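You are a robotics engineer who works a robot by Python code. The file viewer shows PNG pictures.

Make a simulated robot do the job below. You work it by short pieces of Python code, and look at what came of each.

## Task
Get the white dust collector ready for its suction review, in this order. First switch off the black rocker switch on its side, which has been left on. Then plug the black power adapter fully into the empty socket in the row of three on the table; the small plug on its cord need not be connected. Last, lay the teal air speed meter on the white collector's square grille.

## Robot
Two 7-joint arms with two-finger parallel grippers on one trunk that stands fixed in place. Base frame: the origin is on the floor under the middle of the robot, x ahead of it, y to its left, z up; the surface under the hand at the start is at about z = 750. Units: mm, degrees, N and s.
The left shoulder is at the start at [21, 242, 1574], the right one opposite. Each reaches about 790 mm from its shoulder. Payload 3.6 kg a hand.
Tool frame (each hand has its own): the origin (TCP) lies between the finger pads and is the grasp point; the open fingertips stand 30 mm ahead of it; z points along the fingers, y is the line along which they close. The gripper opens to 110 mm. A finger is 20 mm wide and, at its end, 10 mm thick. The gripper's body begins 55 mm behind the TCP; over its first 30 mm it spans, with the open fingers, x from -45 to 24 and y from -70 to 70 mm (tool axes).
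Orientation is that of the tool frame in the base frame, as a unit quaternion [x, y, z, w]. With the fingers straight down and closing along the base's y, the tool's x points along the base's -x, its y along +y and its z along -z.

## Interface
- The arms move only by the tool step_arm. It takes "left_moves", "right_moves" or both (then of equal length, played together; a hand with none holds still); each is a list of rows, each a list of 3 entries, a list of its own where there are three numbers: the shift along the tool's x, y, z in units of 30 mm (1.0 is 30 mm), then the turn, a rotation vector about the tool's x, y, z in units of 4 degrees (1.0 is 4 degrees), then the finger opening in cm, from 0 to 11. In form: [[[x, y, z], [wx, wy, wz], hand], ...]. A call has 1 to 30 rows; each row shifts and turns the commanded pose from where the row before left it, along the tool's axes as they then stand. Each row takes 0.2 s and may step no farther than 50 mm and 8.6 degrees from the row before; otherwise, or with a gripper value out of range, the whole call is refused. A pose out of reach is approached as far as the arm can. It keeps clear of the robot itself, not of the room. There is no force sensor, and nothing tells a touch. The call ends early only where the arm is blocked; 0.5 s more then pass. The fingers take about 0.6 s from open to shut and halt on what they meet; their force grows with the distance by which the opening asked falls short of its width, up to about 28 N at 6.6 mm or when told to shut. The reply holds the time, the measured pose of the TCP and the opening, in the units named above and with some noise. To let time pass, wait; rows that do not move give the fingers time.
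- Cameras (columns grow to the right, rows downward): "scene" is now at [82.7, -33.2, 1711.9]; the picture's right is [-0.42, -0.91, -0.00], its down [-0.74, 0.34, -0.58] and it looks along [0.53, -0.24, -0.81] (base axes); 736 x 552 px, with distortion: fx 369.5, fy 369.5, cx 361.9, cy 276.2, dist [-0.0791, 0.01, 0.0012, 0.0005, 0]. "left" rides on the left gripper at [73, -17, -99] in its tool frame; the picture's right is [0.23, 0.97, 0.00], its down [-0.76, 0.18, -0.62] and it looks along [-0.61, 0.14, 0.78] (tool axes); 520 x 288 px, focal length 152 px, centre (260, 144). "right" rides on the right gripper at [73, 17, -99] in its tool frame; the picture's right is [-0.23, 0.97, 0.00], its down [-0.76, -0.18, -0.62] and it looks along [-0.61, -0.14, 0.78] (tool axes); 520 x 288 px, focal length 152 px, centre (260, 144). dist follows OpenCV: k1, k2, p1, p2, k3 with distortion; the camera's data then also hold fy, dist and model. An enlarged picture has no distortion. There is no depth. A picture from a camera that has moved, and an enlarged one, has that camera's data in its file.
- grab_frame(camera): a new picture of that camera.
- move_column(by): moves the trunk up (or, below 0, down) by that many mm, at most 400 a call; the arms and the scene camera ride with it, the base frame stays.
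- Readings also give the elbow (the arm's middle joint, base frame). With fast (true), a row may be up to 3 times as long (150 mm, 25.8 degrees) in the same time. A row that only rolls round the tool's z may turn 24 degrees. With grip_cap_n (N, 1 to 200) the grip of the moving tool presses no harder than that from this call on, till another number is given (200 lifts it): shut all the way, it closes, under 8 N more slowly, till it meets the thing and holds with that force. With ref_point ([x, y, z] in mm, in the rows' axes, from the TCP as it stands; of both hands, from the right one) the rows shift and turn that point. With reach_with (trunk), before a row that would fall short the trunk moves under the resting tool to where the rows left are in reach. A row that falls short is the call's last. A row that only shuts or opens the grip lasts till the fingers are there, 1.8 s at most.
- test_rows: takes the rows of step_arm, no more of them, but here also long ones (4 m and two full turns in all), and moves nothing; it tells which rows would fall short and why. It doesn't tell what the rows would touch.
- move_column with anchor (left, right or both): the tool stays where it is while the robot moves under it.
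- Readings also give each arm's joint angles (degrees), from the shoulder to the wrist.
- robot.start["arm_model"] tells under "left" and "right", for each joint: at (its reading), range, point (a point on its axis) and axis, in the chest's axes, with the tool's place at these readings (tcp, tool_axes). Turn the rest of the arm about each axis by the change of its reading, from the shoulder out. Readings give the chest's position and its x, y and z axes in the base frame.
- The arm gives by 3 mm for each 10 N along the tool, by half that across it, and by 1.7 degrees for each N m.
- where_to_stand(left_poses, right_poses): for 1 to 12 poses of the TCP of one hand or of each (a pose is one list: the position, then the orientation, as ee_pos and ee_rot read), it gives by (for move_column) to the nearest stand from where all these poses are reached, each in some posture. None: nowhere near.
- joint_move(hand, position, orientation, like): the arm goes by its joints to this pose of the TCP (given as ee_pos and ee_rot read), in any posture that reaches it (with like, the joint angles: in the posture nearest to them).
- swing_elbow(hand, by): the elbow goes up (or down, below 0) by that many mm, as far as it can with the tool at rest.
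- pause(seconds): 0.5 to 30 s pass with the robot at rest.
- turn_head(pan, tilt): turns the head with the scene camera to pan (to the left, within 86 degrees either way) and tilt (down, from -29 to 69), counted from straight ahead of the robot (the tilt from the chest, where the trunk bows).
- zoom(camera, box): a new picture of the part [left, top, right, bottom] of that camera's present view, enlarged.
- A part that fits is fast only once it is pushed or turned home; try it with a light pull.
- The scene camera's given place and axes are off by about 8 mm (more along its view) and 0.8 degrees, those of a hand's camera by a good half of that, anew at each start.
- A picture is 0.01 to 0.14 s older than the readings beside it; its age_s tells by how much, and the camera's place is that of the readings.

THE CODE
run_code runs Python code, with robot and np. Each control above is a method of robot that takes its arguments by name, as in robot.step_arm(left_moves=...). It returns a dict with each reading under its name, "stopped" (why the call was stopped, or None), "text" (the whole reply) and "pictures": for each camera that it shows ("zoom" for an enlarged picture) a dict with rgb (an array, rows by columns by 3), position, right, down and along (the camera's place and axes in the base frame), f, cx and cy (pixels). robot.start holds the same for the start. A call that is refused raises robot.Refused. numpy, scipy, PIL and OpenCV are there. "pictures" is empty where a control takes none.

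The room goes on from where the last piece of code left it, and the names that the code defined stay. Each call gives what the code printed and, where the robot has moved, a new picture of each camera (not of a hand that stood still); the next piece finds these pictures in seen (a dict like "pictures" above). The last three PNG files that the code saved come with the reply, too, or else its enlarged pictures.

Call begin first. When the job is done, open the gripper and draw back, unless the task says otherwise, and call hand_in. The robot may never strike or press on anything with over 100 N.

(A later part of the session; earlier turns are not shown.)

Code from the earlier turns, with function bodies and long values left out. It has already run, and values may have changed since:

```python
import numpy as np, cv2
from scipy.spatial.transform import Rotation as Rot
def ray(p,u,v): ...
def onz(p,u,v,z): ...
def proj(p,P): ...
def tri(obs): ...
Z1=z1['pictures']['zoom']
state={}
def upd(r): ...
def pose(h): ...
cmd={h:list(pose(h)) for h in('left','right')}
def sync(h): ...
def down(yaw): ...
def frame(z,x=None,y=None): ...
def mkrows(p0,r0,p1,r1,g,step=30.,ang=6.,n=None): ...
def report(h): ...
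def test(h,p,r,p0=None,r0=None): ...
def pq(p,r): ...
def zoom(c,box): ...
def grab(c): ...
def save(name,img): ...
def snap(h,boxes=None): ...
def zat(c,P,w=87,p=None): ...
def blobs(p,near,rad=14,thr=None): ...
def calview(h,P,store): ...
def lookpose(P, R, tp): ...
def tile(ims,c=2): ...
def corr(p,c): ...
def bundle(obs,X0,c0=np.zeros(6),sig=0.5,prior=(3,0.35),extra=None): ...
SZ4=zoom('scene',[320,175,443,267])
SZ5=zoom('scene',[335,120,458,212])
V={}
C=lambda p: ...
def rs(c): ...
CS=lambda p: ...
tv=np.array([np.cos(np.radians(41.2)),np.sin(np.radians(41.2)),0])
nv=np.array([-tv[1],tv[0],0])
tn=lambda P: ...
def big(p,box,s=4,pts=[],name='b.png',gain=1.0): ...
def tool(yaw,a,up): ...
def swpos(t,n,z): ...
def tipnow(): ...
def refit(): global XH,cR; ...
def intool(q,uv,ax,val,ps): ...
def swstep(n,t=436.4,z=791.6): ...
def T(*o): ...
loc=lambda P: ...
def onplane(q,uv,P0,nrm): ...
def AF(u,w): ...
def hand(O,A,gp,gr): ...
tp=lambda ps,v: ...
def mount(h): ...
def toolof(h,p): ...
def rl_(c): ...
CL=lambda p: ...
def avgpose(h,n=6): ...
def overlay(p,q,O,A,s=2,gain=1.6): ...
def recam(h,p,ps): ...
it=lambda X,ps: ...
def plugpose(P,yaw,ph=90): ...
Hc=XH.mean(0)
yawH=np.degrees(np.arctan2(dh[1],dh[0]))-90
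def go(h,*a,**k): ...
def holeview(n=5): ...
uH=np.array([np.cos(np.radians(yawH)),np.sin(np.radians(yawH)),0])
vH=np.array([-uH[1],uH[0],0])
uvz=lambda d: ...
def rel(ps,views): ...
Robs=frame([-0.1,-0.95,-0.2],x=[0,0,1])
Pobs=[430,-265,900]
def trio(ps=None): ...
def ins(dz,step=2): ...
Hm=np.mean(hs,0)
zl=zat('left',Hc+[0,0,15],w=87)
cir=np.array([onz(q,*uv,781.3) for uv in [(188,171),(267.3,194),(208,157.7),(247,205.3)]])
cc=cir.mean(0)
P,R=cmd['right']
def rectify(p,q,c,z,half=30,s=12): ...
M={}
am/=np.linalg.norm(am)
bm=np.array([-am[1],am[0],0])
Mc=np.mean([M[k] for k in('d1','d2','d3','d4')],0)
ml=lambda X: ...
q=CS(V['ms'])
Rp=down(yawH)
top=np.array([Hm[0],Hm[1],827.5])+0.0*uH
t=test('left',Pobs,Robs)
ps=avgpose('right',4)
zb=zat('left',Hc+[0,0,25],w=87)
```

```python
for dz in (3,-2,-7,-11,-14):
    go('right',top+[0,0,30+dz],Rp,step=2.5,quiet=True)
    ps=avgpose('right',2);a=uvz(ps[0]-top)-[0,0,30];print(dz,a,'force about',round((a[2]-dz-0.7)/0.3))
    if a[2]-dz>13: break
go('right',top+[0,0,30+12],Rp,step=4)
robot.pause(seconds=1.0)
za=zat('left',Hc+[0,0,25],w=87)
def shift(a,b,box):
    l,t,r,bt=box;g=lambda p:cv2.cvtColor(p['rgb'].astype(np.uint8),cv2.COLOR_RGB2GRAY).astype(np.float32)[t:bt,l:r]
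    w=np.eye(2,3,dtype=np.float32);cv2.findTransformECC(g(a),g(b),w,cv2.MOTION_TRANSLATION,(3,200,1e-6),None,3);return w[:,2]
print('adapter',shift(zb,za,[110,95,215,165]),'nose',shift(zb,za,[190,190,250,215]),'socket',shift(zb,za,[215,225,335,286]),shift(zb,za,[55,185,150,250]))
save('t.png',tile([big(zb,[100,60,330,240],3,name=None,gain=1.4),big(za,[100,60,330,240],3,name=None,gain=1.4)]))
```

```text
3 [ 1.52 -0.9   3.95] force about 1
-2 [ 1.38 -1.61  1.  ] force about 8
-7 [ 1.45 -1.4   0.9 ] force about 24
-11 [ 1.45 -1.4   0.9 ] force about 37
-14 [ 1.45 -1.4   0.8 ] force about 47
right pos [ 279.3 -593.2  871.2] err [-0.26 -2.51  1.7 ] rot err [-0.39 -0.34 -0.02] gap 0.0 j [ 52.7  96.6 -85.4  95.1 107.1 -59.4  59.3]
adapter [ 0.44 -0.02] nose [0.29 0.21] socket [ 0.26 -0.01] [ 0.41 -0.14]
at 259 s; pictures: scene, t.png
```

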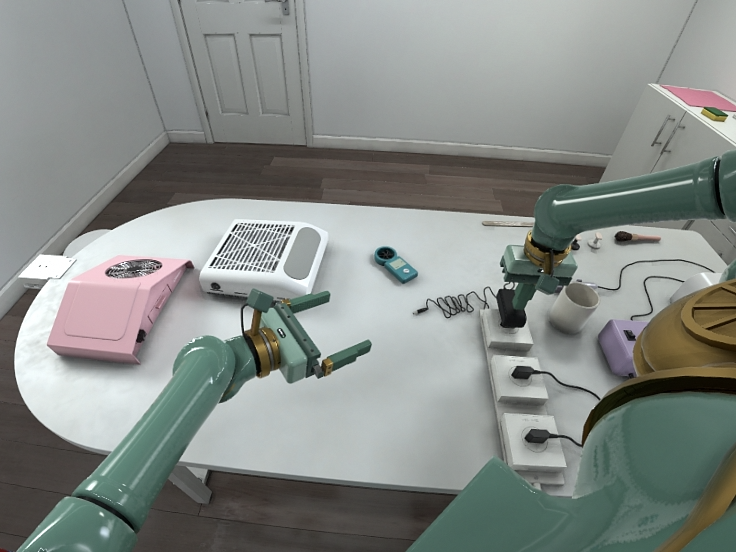

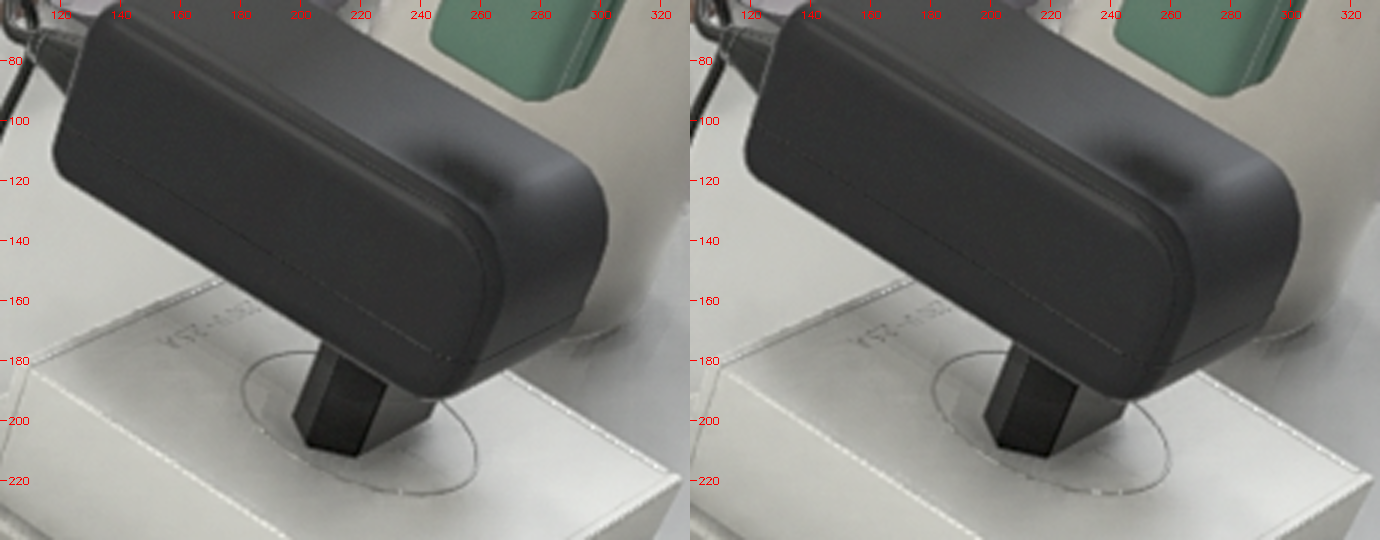

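```python
r=go('left',[470,150,1000],frame([0.3,-0.8,-0.4],x=[0,0,1]),step=30)
r=go('right',top+[0,0,130],Rp,step=20)
r=go('right',[500,-500,940],down(-5)*Rot.from_euler('y',-20,degrees=True),g=7.5,step=25)
gs=CS(V['gs']);G={}
for k,a,b,c in [('nl',(73,332),(217,197),(173,257)),('nr',(421,356),(373,247),(633,402)),('fl',(221,99),(300,73),(430,38)),('fr',(530,116),(447,115),None),('c',(315,216),(334,155),(518,199))]:
    o=[(gs,*a),(CS(Z1),*b)]+([(CS(SZ5),*c)] if c else [])
    G[k],e=tri(o);print(k,G[k],tn(G[k]),e)
save('t.png',big(V['g0'],[0,0,520,288],2,pts=[proj(C(V['g0']),G[k]) for k in G],name=None))
```

```text
left pos [ 469.6  150.4 1001. ] err [-0.4  0.4  1. ] rot err [-0.12 -0.21 -0.36] gap 109.8 j [ 60.5  62.1 -75.2 110.6 127.  -29.1 129.9]
right pos [ 279.3 -592.   957.7] err [-0.26 -1.31  0.2 ] rot err [-0.43 -0.44  0.13] gap 0.0 j [ 60.6 104.9 -79.8 102.6 114.4 -75.7  63.9]
right pos [ 501.7 -501.4  941.8] err [ 1.7 -1.4  1.8] rot err [ 0.12 -0.17 -0.33] gap 74.8 j [ 63.1  74.2 -69.8  88.8  93.2 -69.5  41.1]
nl [ 782.06 -187.87  816.13] [ 464.68 -656.49  816.13] [1.15 0.83 0.34]
nr [ 669.   -289.81  825.09] [ 312.47 -658.72  825.09] [1.35 0.67 1.09]
fl [ 893.18 -311.64  815.15] [ 466.77 -822.82  815.15] [1.87 0.96 0.98]
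fr [ 788.63 -418.21  814.69] [ 317.9  -834.13  814.69] [0.25 0.25]
c [ 781.82 -300.98  819.76] [ 390.   -741.43  819.76] [0.68 0.33 0.42]
at 267 s; pictures: scene, right, left, t.png
```

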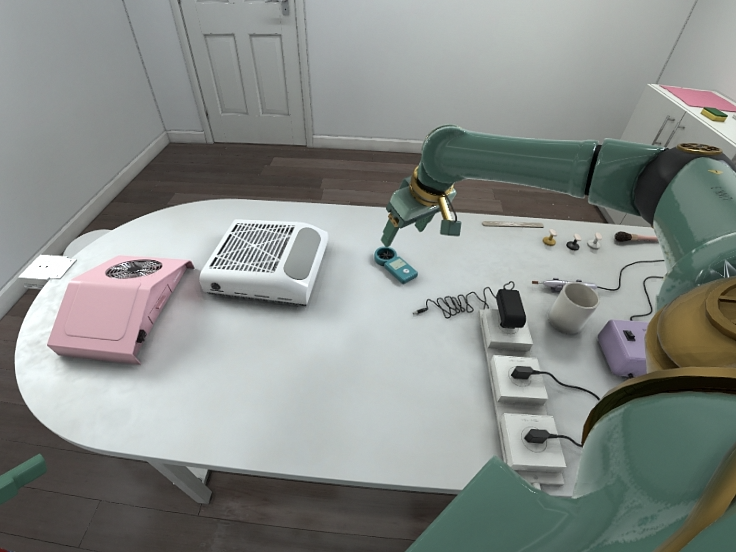

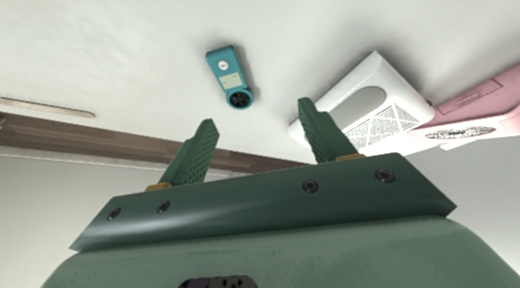

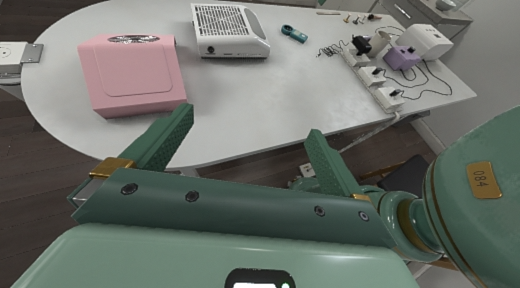

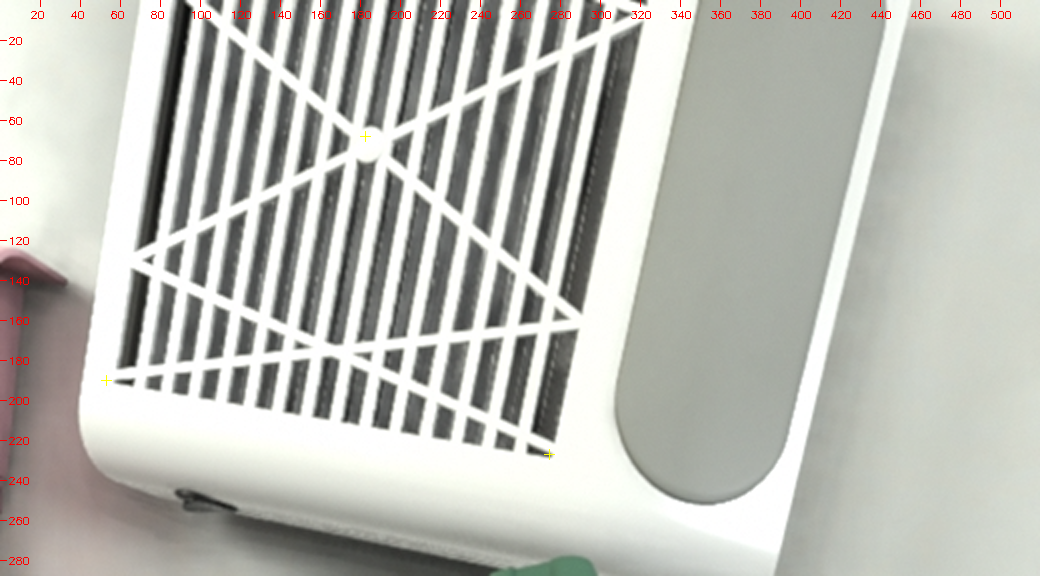

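```python
g0=C(V['g0'])
GP={}
for k,o in {'nl':[(gs,73,332),(CS(Z1),217,197),(CS(SZ5),173,257),(g0,52,190.5),(CS(SZ4),190,262)],
 'nr':[(gs,421,356),(CS(Z1),373,247),(CS(SZ5),633,402),(g0,276,229),(CS(SZ4),529,395)],
 'c':[(gs,315,216),(CS(Z1),334,155),(CS(SZ5),518,199),(g0,184,72),(CS(SZ4),459,211)],
 'ml':[(gs,111,271),(CS(SZ5),238,201),(g0,65,131),(CS(SZ4),244,210)],
 'mr':[(gs,450,292),(CS(SZ5),694,333),(g0,292,162),(CS(SZ4),578,334)],
 'fl2':[(gs,188,149),(CS(SZ5),371,87),(CS(SZ4),352,103),(CS(Z1),281,102)],
 'fr2':[(gs,505,167),(g0,323,8),(CS(Z1),431,146)]}.items():
    GP[k],e=tri(o);print(k,tn(GP[k]),e)
Xs=np.array(list(GP.values()));A_=np.c_[Xs[:,:2]-GP['c'][:2],np.ones(len(Xs))];co=np.linalg.lstsq(A_,Xs[:,2],rcond=None)[0]
print(co*[100,100,1],A_@co-Xs[:,2])
ng=np.array([-co[0],-co[1],1]);ng/=np.linalg.norm(ng)
r=upd(robot.move_column(by=-170,anchor='both'));print(r['text']);sync('right');sync('left')
yawM=np.degrees(np.arctan2(am[1],am[0]))
Rm=down(yawM)*Rot.from_euler('y',-30,degrees=True)
Pm=np.array([Mc[0],Mc[1],784.0])-8*am+0.7*bm
Mctr=np.array([Mc[0],Mc[1],750.])+12.5*am   # centre of the meter's underside
def place(dyaw,h):
    ax=np.cross([0,0,1],ng);T_=Rot.from_rotvec(ax/np.linalg.norm(ax)*np.arcsin(np.linalg.norm(ax)))*Rot.from_euler('z',dyaw,degrees=True)
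    return np.array([GP['c'][0],GP['c'][1],co[2]+h])+T_.apply(Pm-Mctr),T_*Rm
test('right',Pm,Rm)
for dy in (0,-20,-44):
    print(dy,place(dy,0)[0]);test('right',*place(dy,60));test('right',*place(dy,0))
```

```text
nl [ 464.25 -655.98  816.87] [1.19 0.81 0.4  0.55 0.5 ]
nr [ 311.79 -657.73  826.15] [1.49 0.99 0.76 0.48 0.34]
c [ 388.64 -739.19  821.61] [0.68 1.1  0.11 0.98 0.54]
ml [ 464.71 -694.97  815.95] [1.55 0.13 1.13 1.  ]
mr [ 310.8  -695.21  828.01] [1.66 0.93 0.87 0.65]
fl2 [ 466.12 -781.9   815.6 ] [1.64 0.23 0.64 0.91]
fr2 [ 312.4  -781.02  826.9 ] [1.19 1.12 1.67]
[ -5.49  -4.5  821.51] [-0.53  1.   -0.1   0.26 -0.87  0.31 -0.07]
t: 270.0
left_ee_pos: [470.5, 150.1, 1001.6]
left_ee_rot: [0.692, -0.482, 0.442, 0.306]
left_finger_gap: 109.8
left_joint angles: [93.4, 74.3, -72.4, 131.3, 122.9, -39.3, 166.1]
left_elbow: [227.4, 536.5, 1050.7]
right_ee_pos: [501.9, -500.1, 942.3]
right_ee_rot: [0.042, 0.983, -0.007, 0.177]
right_finger_gap: 74.8
right_joint angles: [84.9, 87.8, -58.0, 105.3, 114.7, -98.6, 52.4]
right_elbow: [155.1, -550.5, 1063.6]
trunk travel left (down, up): [-180.0, 583.0]
chest position: [98.5, 1.2, 1069.2]
chest axes: [[0.9622, 0.0, -0.2725], [0.0, 1.0, 0.0], [0.2725, 0.0, 0.9622]]
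head pan, tilt: [-40.0, 45.0]
every row is in reach
0 [ 760.82 -296.34  856.44]
every row is in reach
every row is in reach
-20 [ 762.83 -289.52  856.02]
every row is in reach
every row is in reach
-44 [ 768.11 -282.85  855.43]
every row is in reach
every row is in reach
at 270 s; pictures: scene
```

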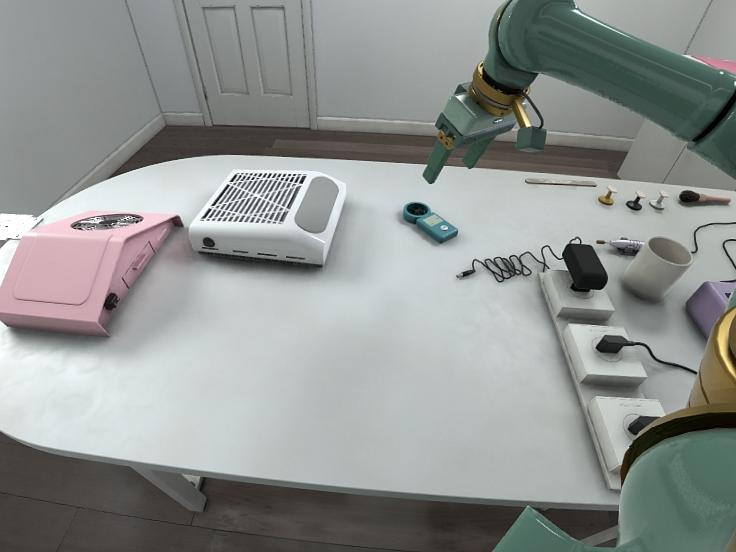

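```python
r=go('right',Pm+[0,0,70],Rm,g=7.2,step=20)
r=go('right',Pm+[0,0,25],Rm,step=12);robot.pause(seconds=0.5)
ps=avgpose('right',3);print(ps[0]-Pm,state['right_elbow'])
z=zoom('right',[160,60,360,171]);q=recam('right',z,ps)
pts=[proj(q,M[k]) for k in M]
big(z,[0,0,520,288],2,pts=pts)
```

```text
right pos [ 552.1 -556.   851.9] err [-0.89 -2.75 -2.1 ] rot err [-0.06 -0.05 -0.18] gap 72.1 j [ 73.8  85.2 -63.9  92.2  97.9 -64.4  31. ]
right pos [ 551.5 -556.5  806.9] err [-1.49 -3.25 -2.1 ] rot err [-0.17 -0.04 -0.21] gap 72.1 j [ 69.3  83.3 -66.1  90.   93.4 -56.3  29.4]
[-1.39 -3.15 23.1 ] [175.1, -549.2, 1036.6]
at 275 s; pictures: scene, right, b.png
```

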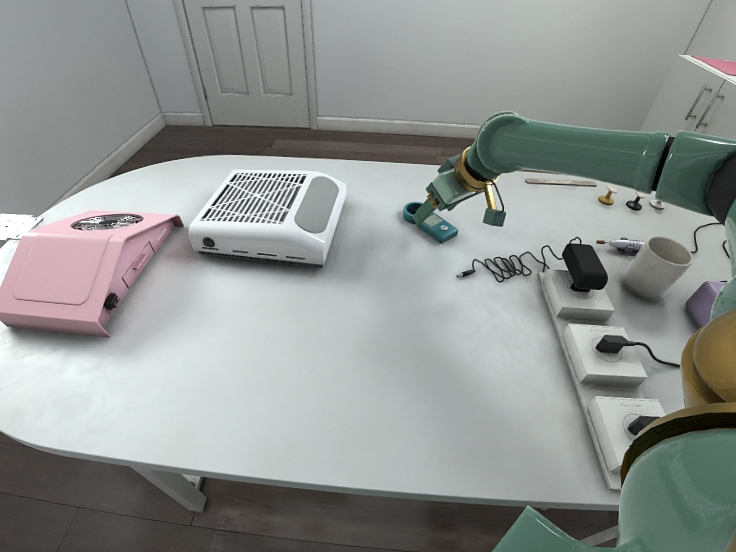

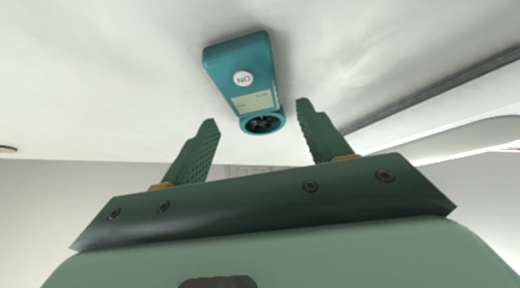

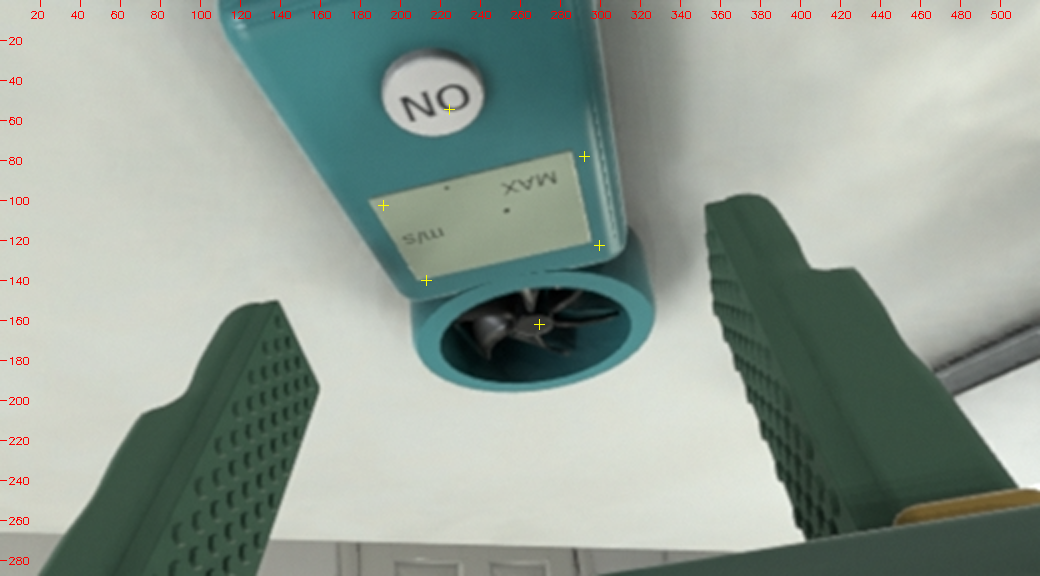

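```python
off=np.array([1.0,1.2,2.0])
r=go('right',Pm+off+[0,0,8],Rm,step=8)
r=go('right',Pm+off,Rm,step=4);robot.pause(seconds=0.5)
r=go('right',g=0,grip_cap_n=18)
psg=avgpose('right',3);print(psg[0]-Pm,state['right_finger_gap'])
zg=zoom('right',[160,70,360,181])
r=go('right',Pm+off+[0,0,30],Rm,step=8)
r=go('right',Pm+off+[0,0,130],Rm,step=20);robot.pause(seconds=0.5)
zg2=zoom('right',[160,70,360,181])
save('t.png',tile([zg['rgb'],zg2['rgb']]))
```

```text
right pos [ 552.6 -553.5  792.4] err [-1.39 -1.45 -1.6 ] rot err [-0.06 -0.05 -0.18] gap 72.1 j [ 67.9  82.4 -66.7  89.1  92.  -54.   29.1]
right pos [ 552.1 -554.2  785.9] err [-1.89 -2.15 -0.1 ] rot err [-0.06 -0.05 -0.18] gap 72.1 j [ 67.2  82.  -67.   88.6  91.3 -52.7  28.8]
right pos [ 553.4 -553.3  785.5] err [-0.59 -1.25 -0.5 ] rot err [-0.06  0.07 -0.18] gap 47.4 j [ 67.3  81.8 -66.9  88.6  91.4 -53.1  29. ]
[ 0.38 -0.21  1.5 ] 47.4
right pos [ 553.1 -552.5  815.5] err [-0.89 -0.45 -0.5 ] rot err [-0.06  0.07 -0.18] gap 47.4 j [ 69.5  83.3 -64.8  90.3  94.2 -58.3  29.9]
right pos [ 554.  -553.9  916.1] err [ 0.01 -1.85  0.1 ] rot err [-0.11  0.07 -0.43] gap 47.4 j [ 78.   85.  -56.8  92.4 103.8 -78.4  34.5]
at 283 s; pictures: scene, right, t.png
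```

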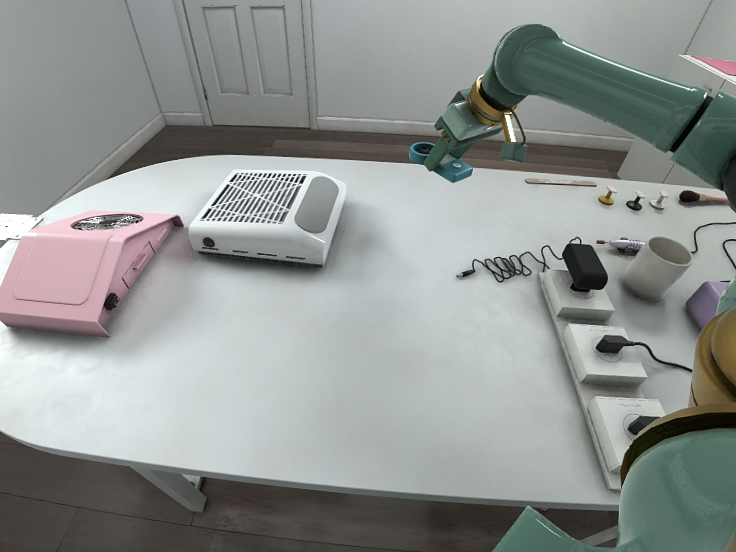

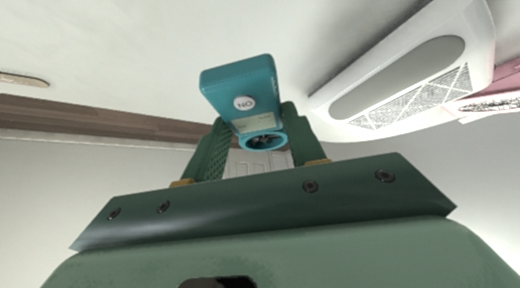

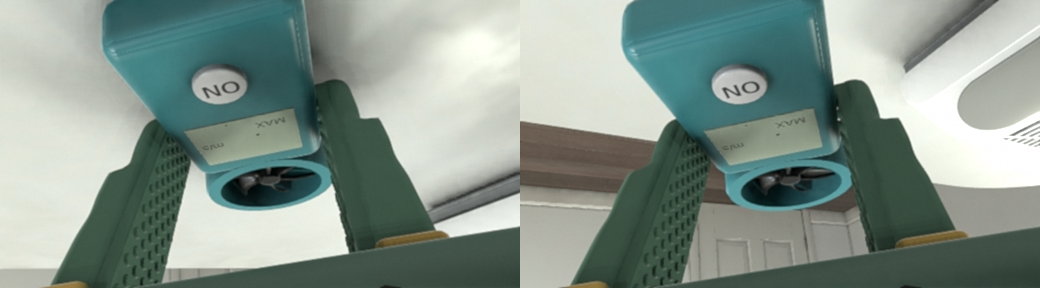

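```python
Pm=psg[0].copy()
DY=-25
r=go('right',*place(DY,60),step=18,ang=4)
r=go('right',*place(DY,12),step=10);robot.pause(seconds=0.5)
ps=avgpose('right',3);e=ps[0]-cmd['right'][0];print(e,state['right_elbow'])
upd(robot.turn_head(pan=-20,tilt=35))
a=zat('scene',GP['c']+[0,0,10],w=170)
b=zat('left',GP['c']+[0,0,10],w=87)
save('t.png',tile([a['rgb'],b['rgb']]))
```

```text
right pos [ 765.  -292.   917.5] err [ 0.98 -3.76  0.1 ] rot err [ 0.03 -0.11  0.03] gap 47.4 j [ 100.8   21.2  -70.4   47.7   81.3 -102.6   84. ]
right pos [ 764.9 -291.2  866. ] err [ 0.88 -2.96 -3.4 ] rot err [-0.13  0.04 -0.14] gap 47.4 j [ 96.5  21.1 -73.1  47.   78.1 -95.5  83. ]
[ 0.18 -1.53 -2.67] [417.4, -332.2, 1023.8]
at 292 s; pictures: scene, right, t.png
```

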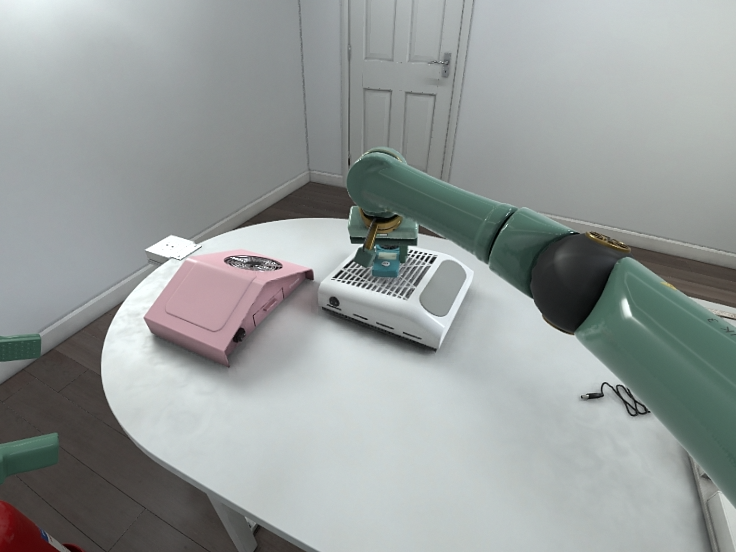

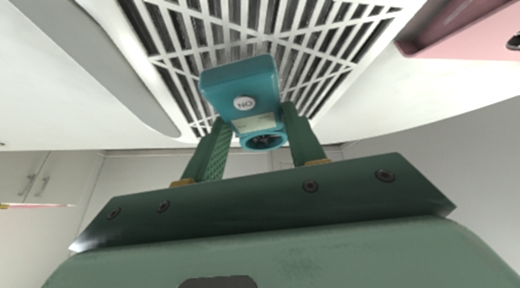

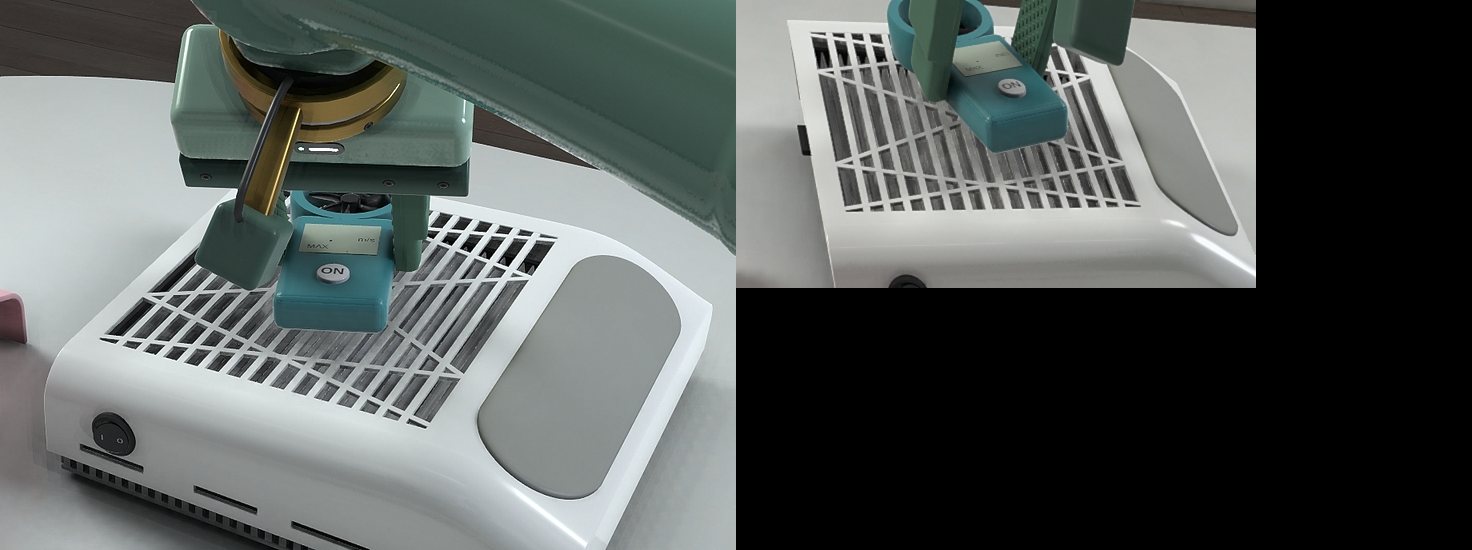

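```python
P0=place(DY,0)[0];prev=None
for h in (7,5,3,1,-1,-3):
    go('right',*place(DY,h),step=2.5,quiet=True)
    ps=avgpose('right',3);act=ps[0][2]-P0[2];print(h,round(act,2),round(act-h,2))
    if act-h>-0.3 and h<=3: break
a=zat('scene',GP['c']+[0,0,10],w=123)
b=zat('left',GP['c']+[0,0,15],w=87)
c=zoom('right',[160,50,360,161])
save('t.png',tile([a['rgb'],tile([b['rgb'],c['rgb']],1)]))
```

```text
7 5.7 -1.3
5 3.43 -1.57
3 1.66 -1.34
1 0.6 -0.4
-1 -1.94 -0.94
-3 -5.3 -2.3
at 304 s; pictures: scene, right, t.png
```

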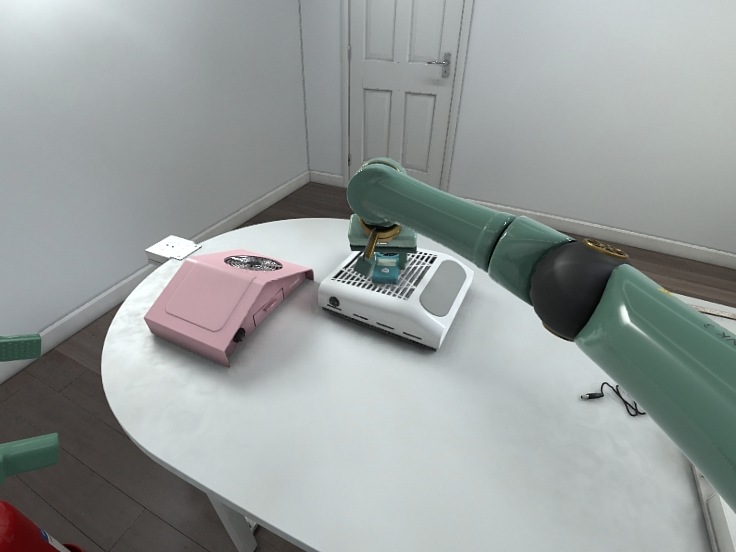

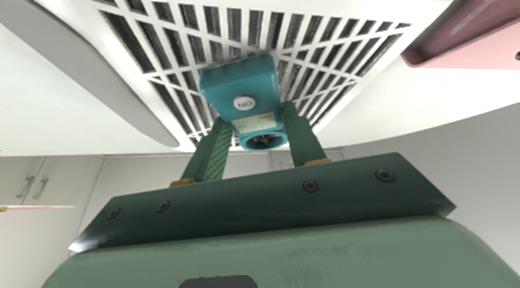

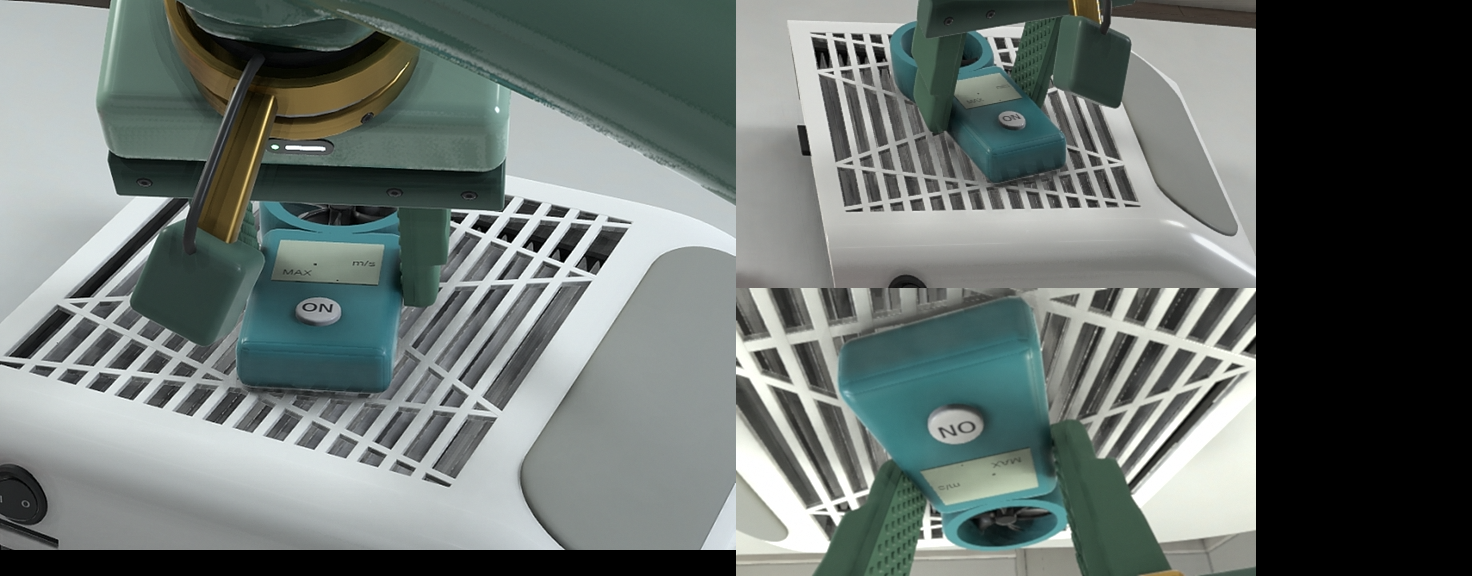

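```python
save('t.png',big(a,[0,200,560,520],2,name=None))
save('t2.png',big(b,[70,20,420,230],3,name=None))
print(ps[0]-P0, np.degrees((ps[1]*cmd['right'][1].inv()).as_rotvec()))
```

```text
[ 0.28 -2.33 -5.3 ] [ 0.04 -0.15 -0.1 ]
at 304 s; pictures: t.png, t2.png
```

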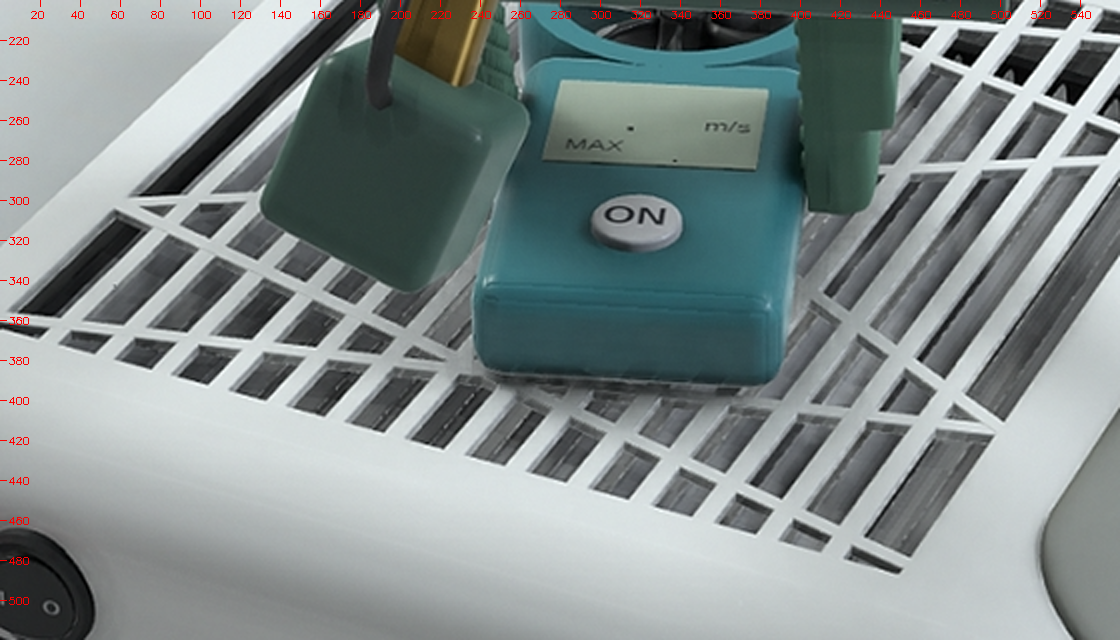

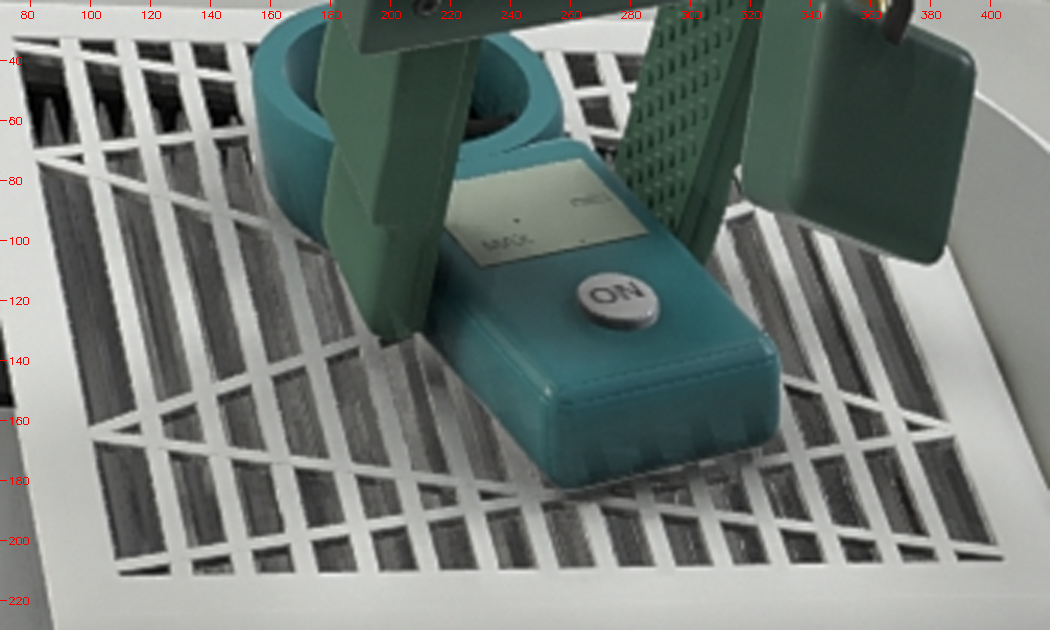

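```python
Q={}
for k,u1,u2 in [('nr',(450,486),(404,207.5)),('mr',(499,414),(387,163)),('ml',(61,302),(99.5,164)),('d4',(271,280),(230,109)),('d3',(378,285),(286,98.5)),('d2',(384,244.5),(264,73))]:
    Q[k],e=tri([(CS(a),*u1),(CL(b),*u2)]);print(k,tn(Q[k]),e[0].round(2),'height over fitted plane',round((Q[k]-np.r_[GP['c'][:2],co[2]])@ng,2))
```

```text
nr [ 314.12 -666.34  815.87] 0.9 height over fitted plane -11.07
mr [ 314.36 -705.94  816.34] 0.9 height over fitted plane -10.49
ml [ 469.72 -704.62  806.47] 1.03 height over fitted plane -9.34
d4 [ 399.48 -719.34  829.7 ] 1.15 height over fitted plane 8.89
d3 [ 367.4  -731.62  831.09] 1.27 height over fitted plane 8.04
d2 [ 375.29 -754.14  831.43] 1.36 height over fitted plane 8.98
at 304 s; pictures: none, as the robot has not moved
```

```python
go('right',*place(DY,-5),step=2,quiet=True)
ps=avgpose('right',3);print(ps[0]-P0)
b2=zat('left',GP['c']+[0,0,15],w=87)
print('meter',shift(b,b2,[230,85,325,160]),'grille',shift(b,b2,[90,150,200,220]))
sm=shift(b,b2,[230,85,325,160])-shift(b,b2,[90,150,200,220])
if sm[1]>2.6:
    go('right',*place(DY,-7),step=2,quiet=True);ps=avgpose('right',3);print(ps[0]-P0)
    b3=zat('left',GP['c']+[0,0,15],w=87);print('meter',shift(b2,b3,[230,85,325,160]),'grille',shift(b2,b3,[90,150,200,220]))
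```

```text
[ 0.48 -2.43 -5.4 ]
meter [-0.12  0.56] grille [0.25 0.57]
at 306 s; pictures: scene, 642_zoom.png
```

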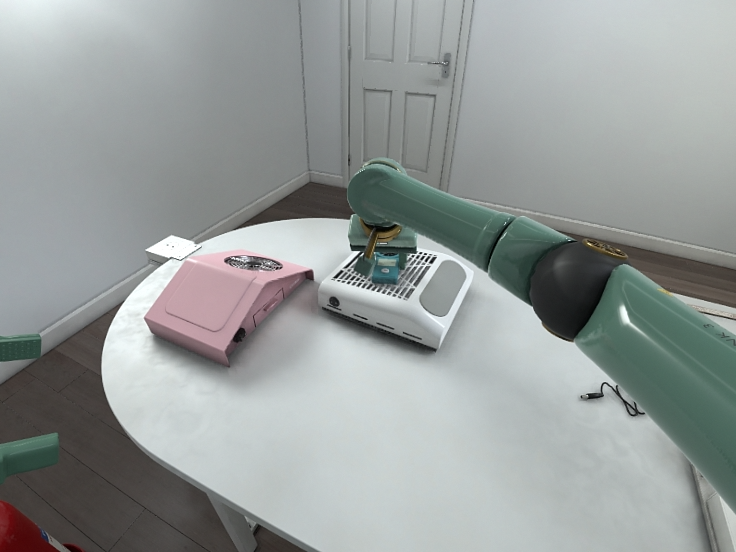

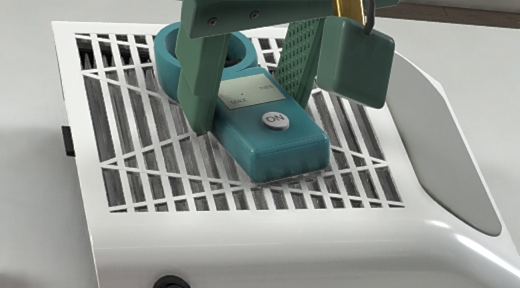

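```python
go('right',*place(DY,-2.5),step=2,quiet=True)
r=go('right',g=7.2)
P,R=cmd['right']
r=go('right',P+[-5,0,35],R,step=8)
r=go('right',P+[-40,10,110],R,g=11,step=20)
robot.pause(seconds=1.0)
c1=zat('right',GP['c'],w=200)
side=490*tv-740*nv+np.array([0,0,790])
c2=zat('left',side,w=87)
save('t.png',tile([c1['rgb'],c2['rgb']]))
```

```text
right pos [ 763.3 -290.9  853.3] err [-0.72 -2.66 -1.6 ] rot err [-0.09 -0.23 -0.12] gap 72.6 j [ 95.1  21.  -73.3  46.6  76.6 -93.5  82.5]
right pos [ 760.8 -290.1  888.4] err [ 1.78 -1.86 -1.5 ] rot err [-0.09 -0.23 -0.12] gap 72.6 j [ 97.5  22.4 -71.6  50.2  79.4 -99.6  85. ]
right pos [ 725.1 -280.4  963.6] err [ 1.08 -2.16 -1.3 ] rot err [-0.09 -0.23 -0.12] gap 110.0 j [ 103.6   28.2  -71.4   65.4   92.  -116.3   98.3]
at 311 s; pictures: scene, right, t.png
```

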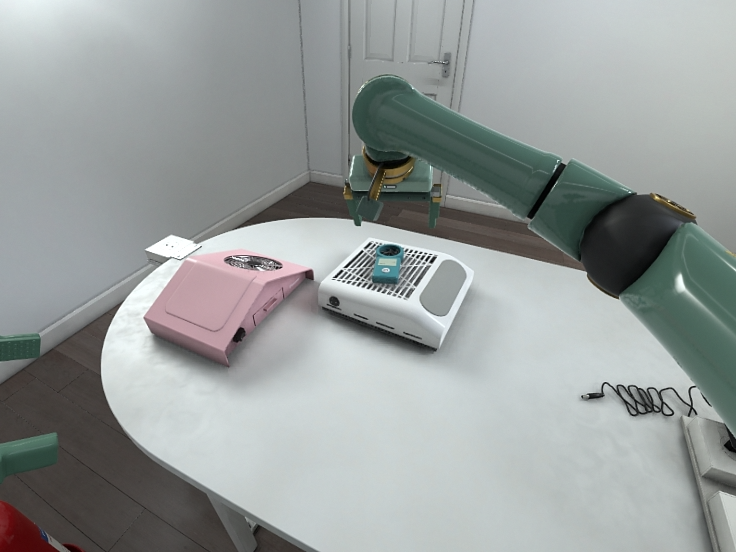

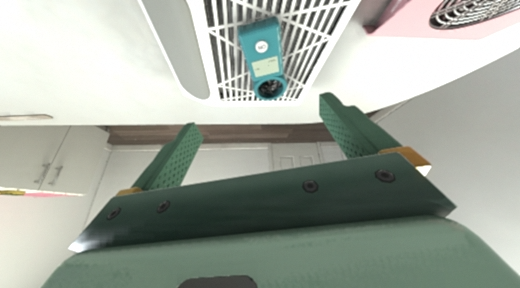

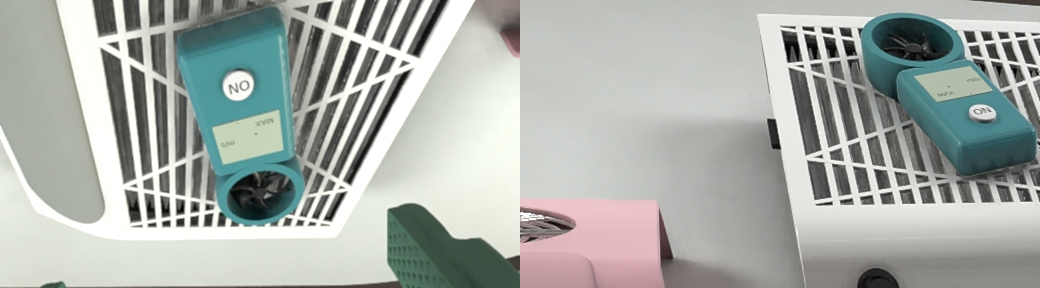

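```python
P,R=cmd['right']
r=go('right',[560,-380,1030],R,step=25)
Rl=frame([0.8,-0.5,-0.2],x=[0,0,1]);Pl=[830,70,1020]
t=test('left',Pl,Rl)
if 'every row' in t['text']:
    r=go('left',Pl,Rl,step=25);robot.pause(seconds=0.7)
    c2=zat('left',side,w=87)
    big(c2,[0,0,520,288],2,gain=1.5)
```

```text
right pos [ 561.  -380.6 1028.3] err [ 1.  -0.6 -1.7] rot err [ 0.05 -0.12 -0.07] gap 110.0 j [ 112.    62.5  -72.6  107.9  119.3 -132.9  115.8]
every row is in reach
left pos [ 831.2   71.2 1018.8] err [ 1.2  1.2 -1.2] rot err [-0.18 -0.09 -0.09] gap 109.8 j [ 118.6   15.7 -120.5   55.3  135.9    2.8  159.2]
at 317 s; pictures: scene, right, left, b.png
```

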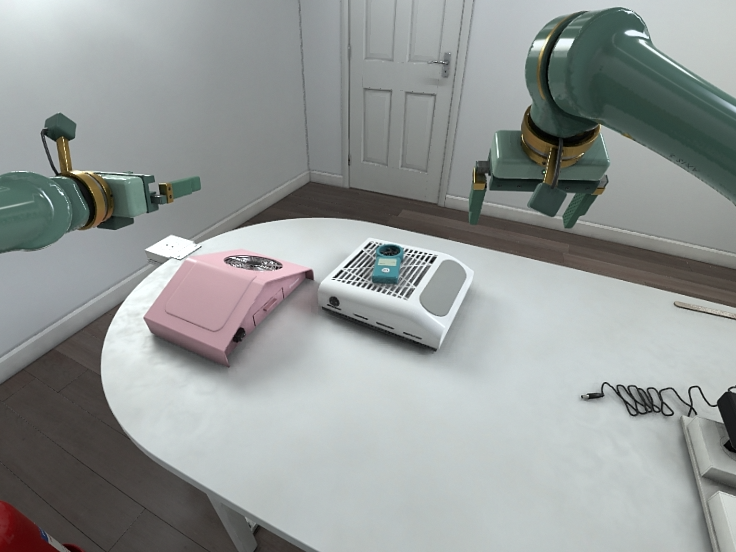

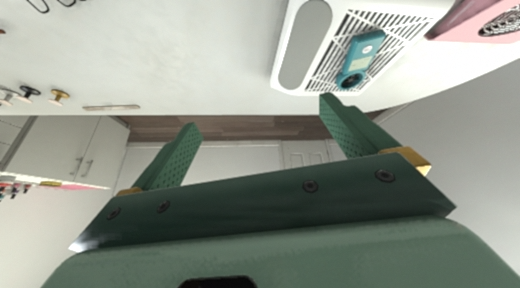

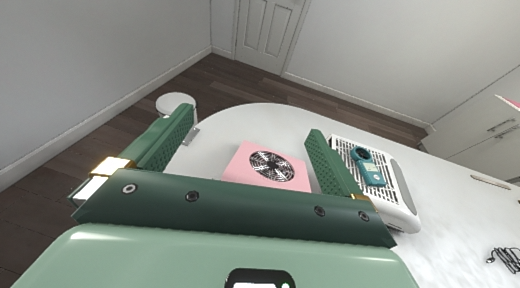

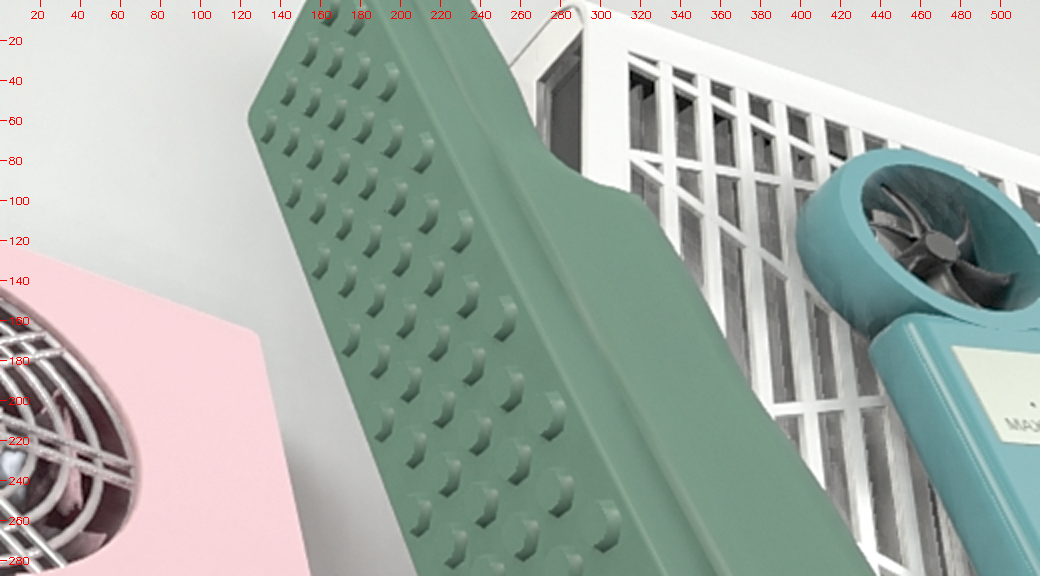

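```python
r=go('left',g=2);robot.pause(seconds=0.5)
c2=zat('left',side,w=110)
big(c2,[0,0,520,288],2,gain=1.5)
```

```text
left pos [ 831.6   71.4 1018.6] err [ 1.6  1.4 -1.4] rot err [-0.02  0.12 -0.03] gap 20.2 j [ 118.6   15.6 -120.6   55.1  135.9    2.6  159.3]
at 319 s; pictures: scene, left, b.png
```

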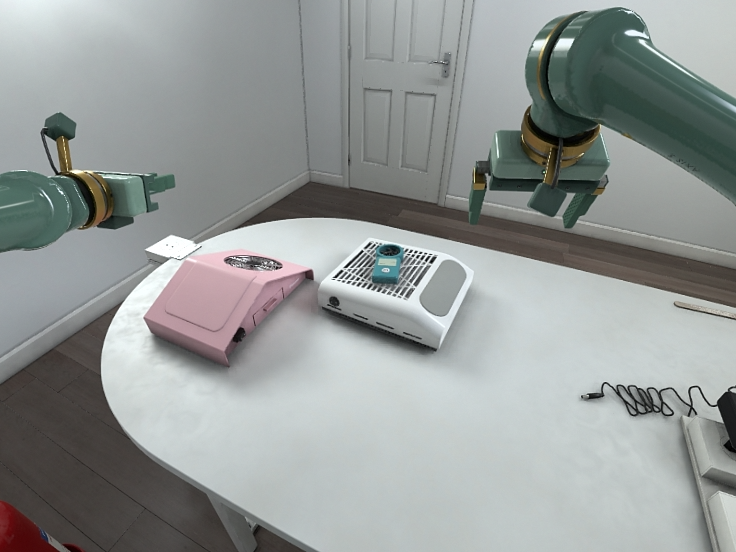

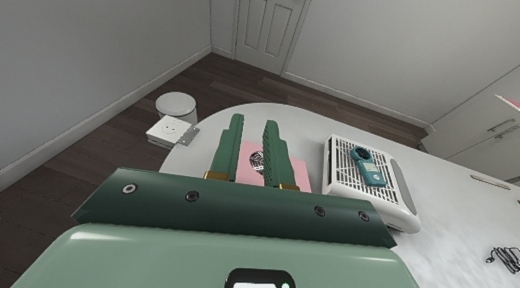

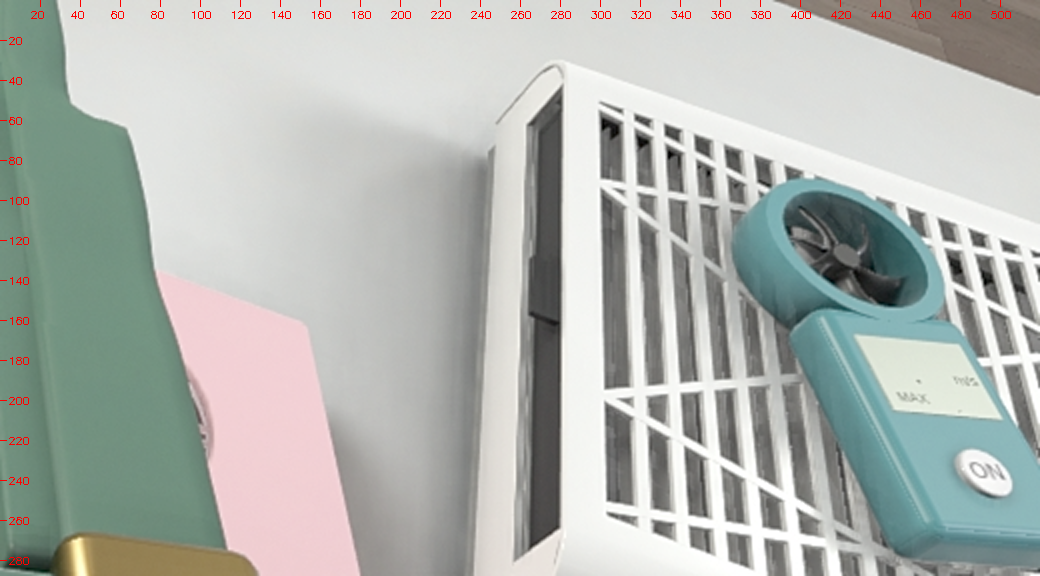

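```python
r=go('left',[600,250,1020],Rl,g=11,step=25)
r=upd(robot.move_column(by=200));print(r['stopped'],state['left_ee_pos'],state['right_ee_pos'],state['left_finger_gap'],state['right_finger_gap'])
upd(robot.turn_head(pan=-35,tilt=52))
upd(robot.pause(seconds=3))
f1=zat('scene',GP['c']+[-20,30,0],w=140)
f2=zat('scene',Hc+[20,0,20],w=160)
save('t.png',tile([f1['rgb'],f2['rgb']]))
```

```text
left pos [ 600.   251.7 1018. ] err [ 0.   1.7 -2. ] rot err [0.04 0.01 0.06] gap 110.0 j [ 154.5   67.2 -147.8  122.5  158.4   16.5  115.3]
None [600.4, 250.4, 1216.8] [562.3, -380.2, 1227.4] 110.0 110.0
at 329 s; pictures: scene, right, left, t.png
```

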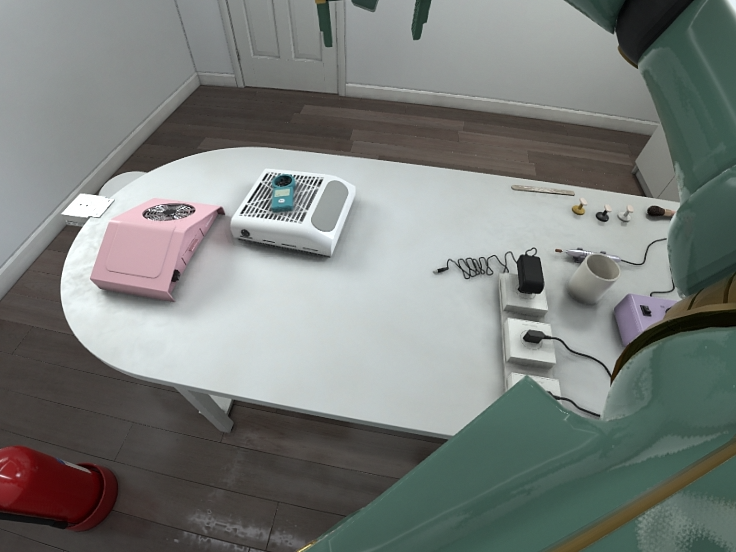

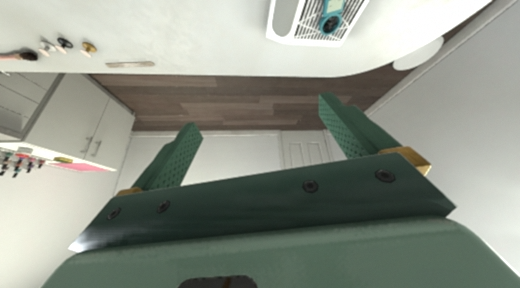

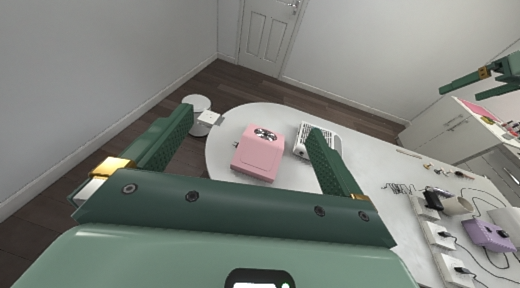

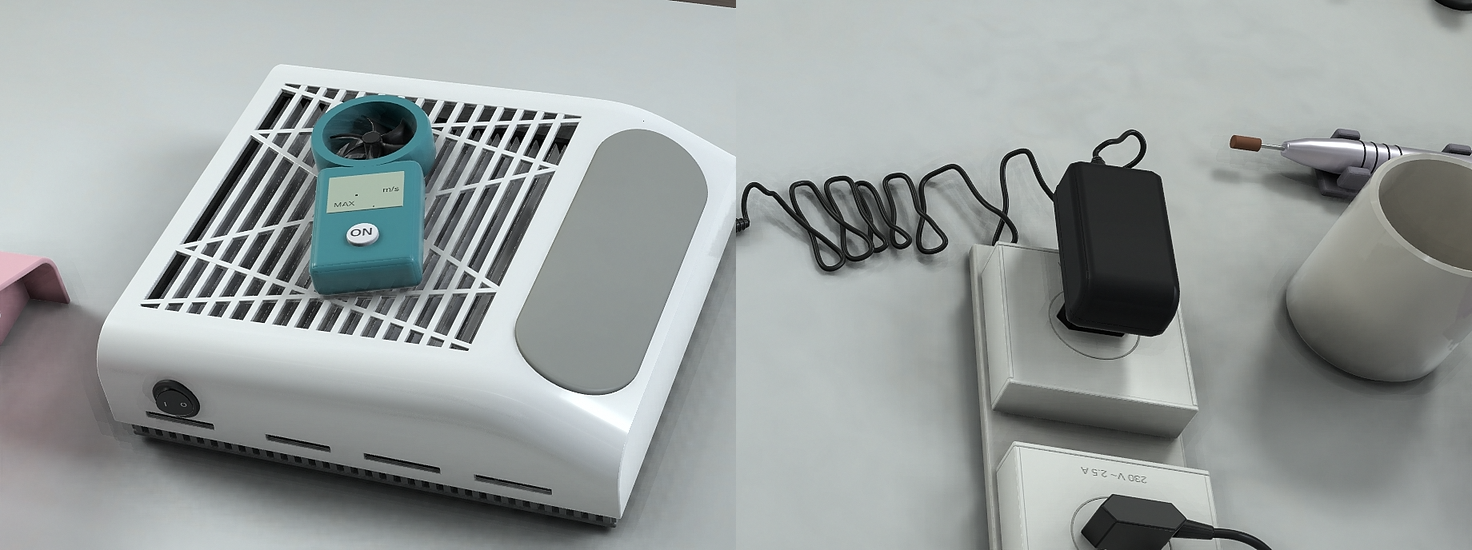

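Request:
hand_in()

```text
Handed in.
```

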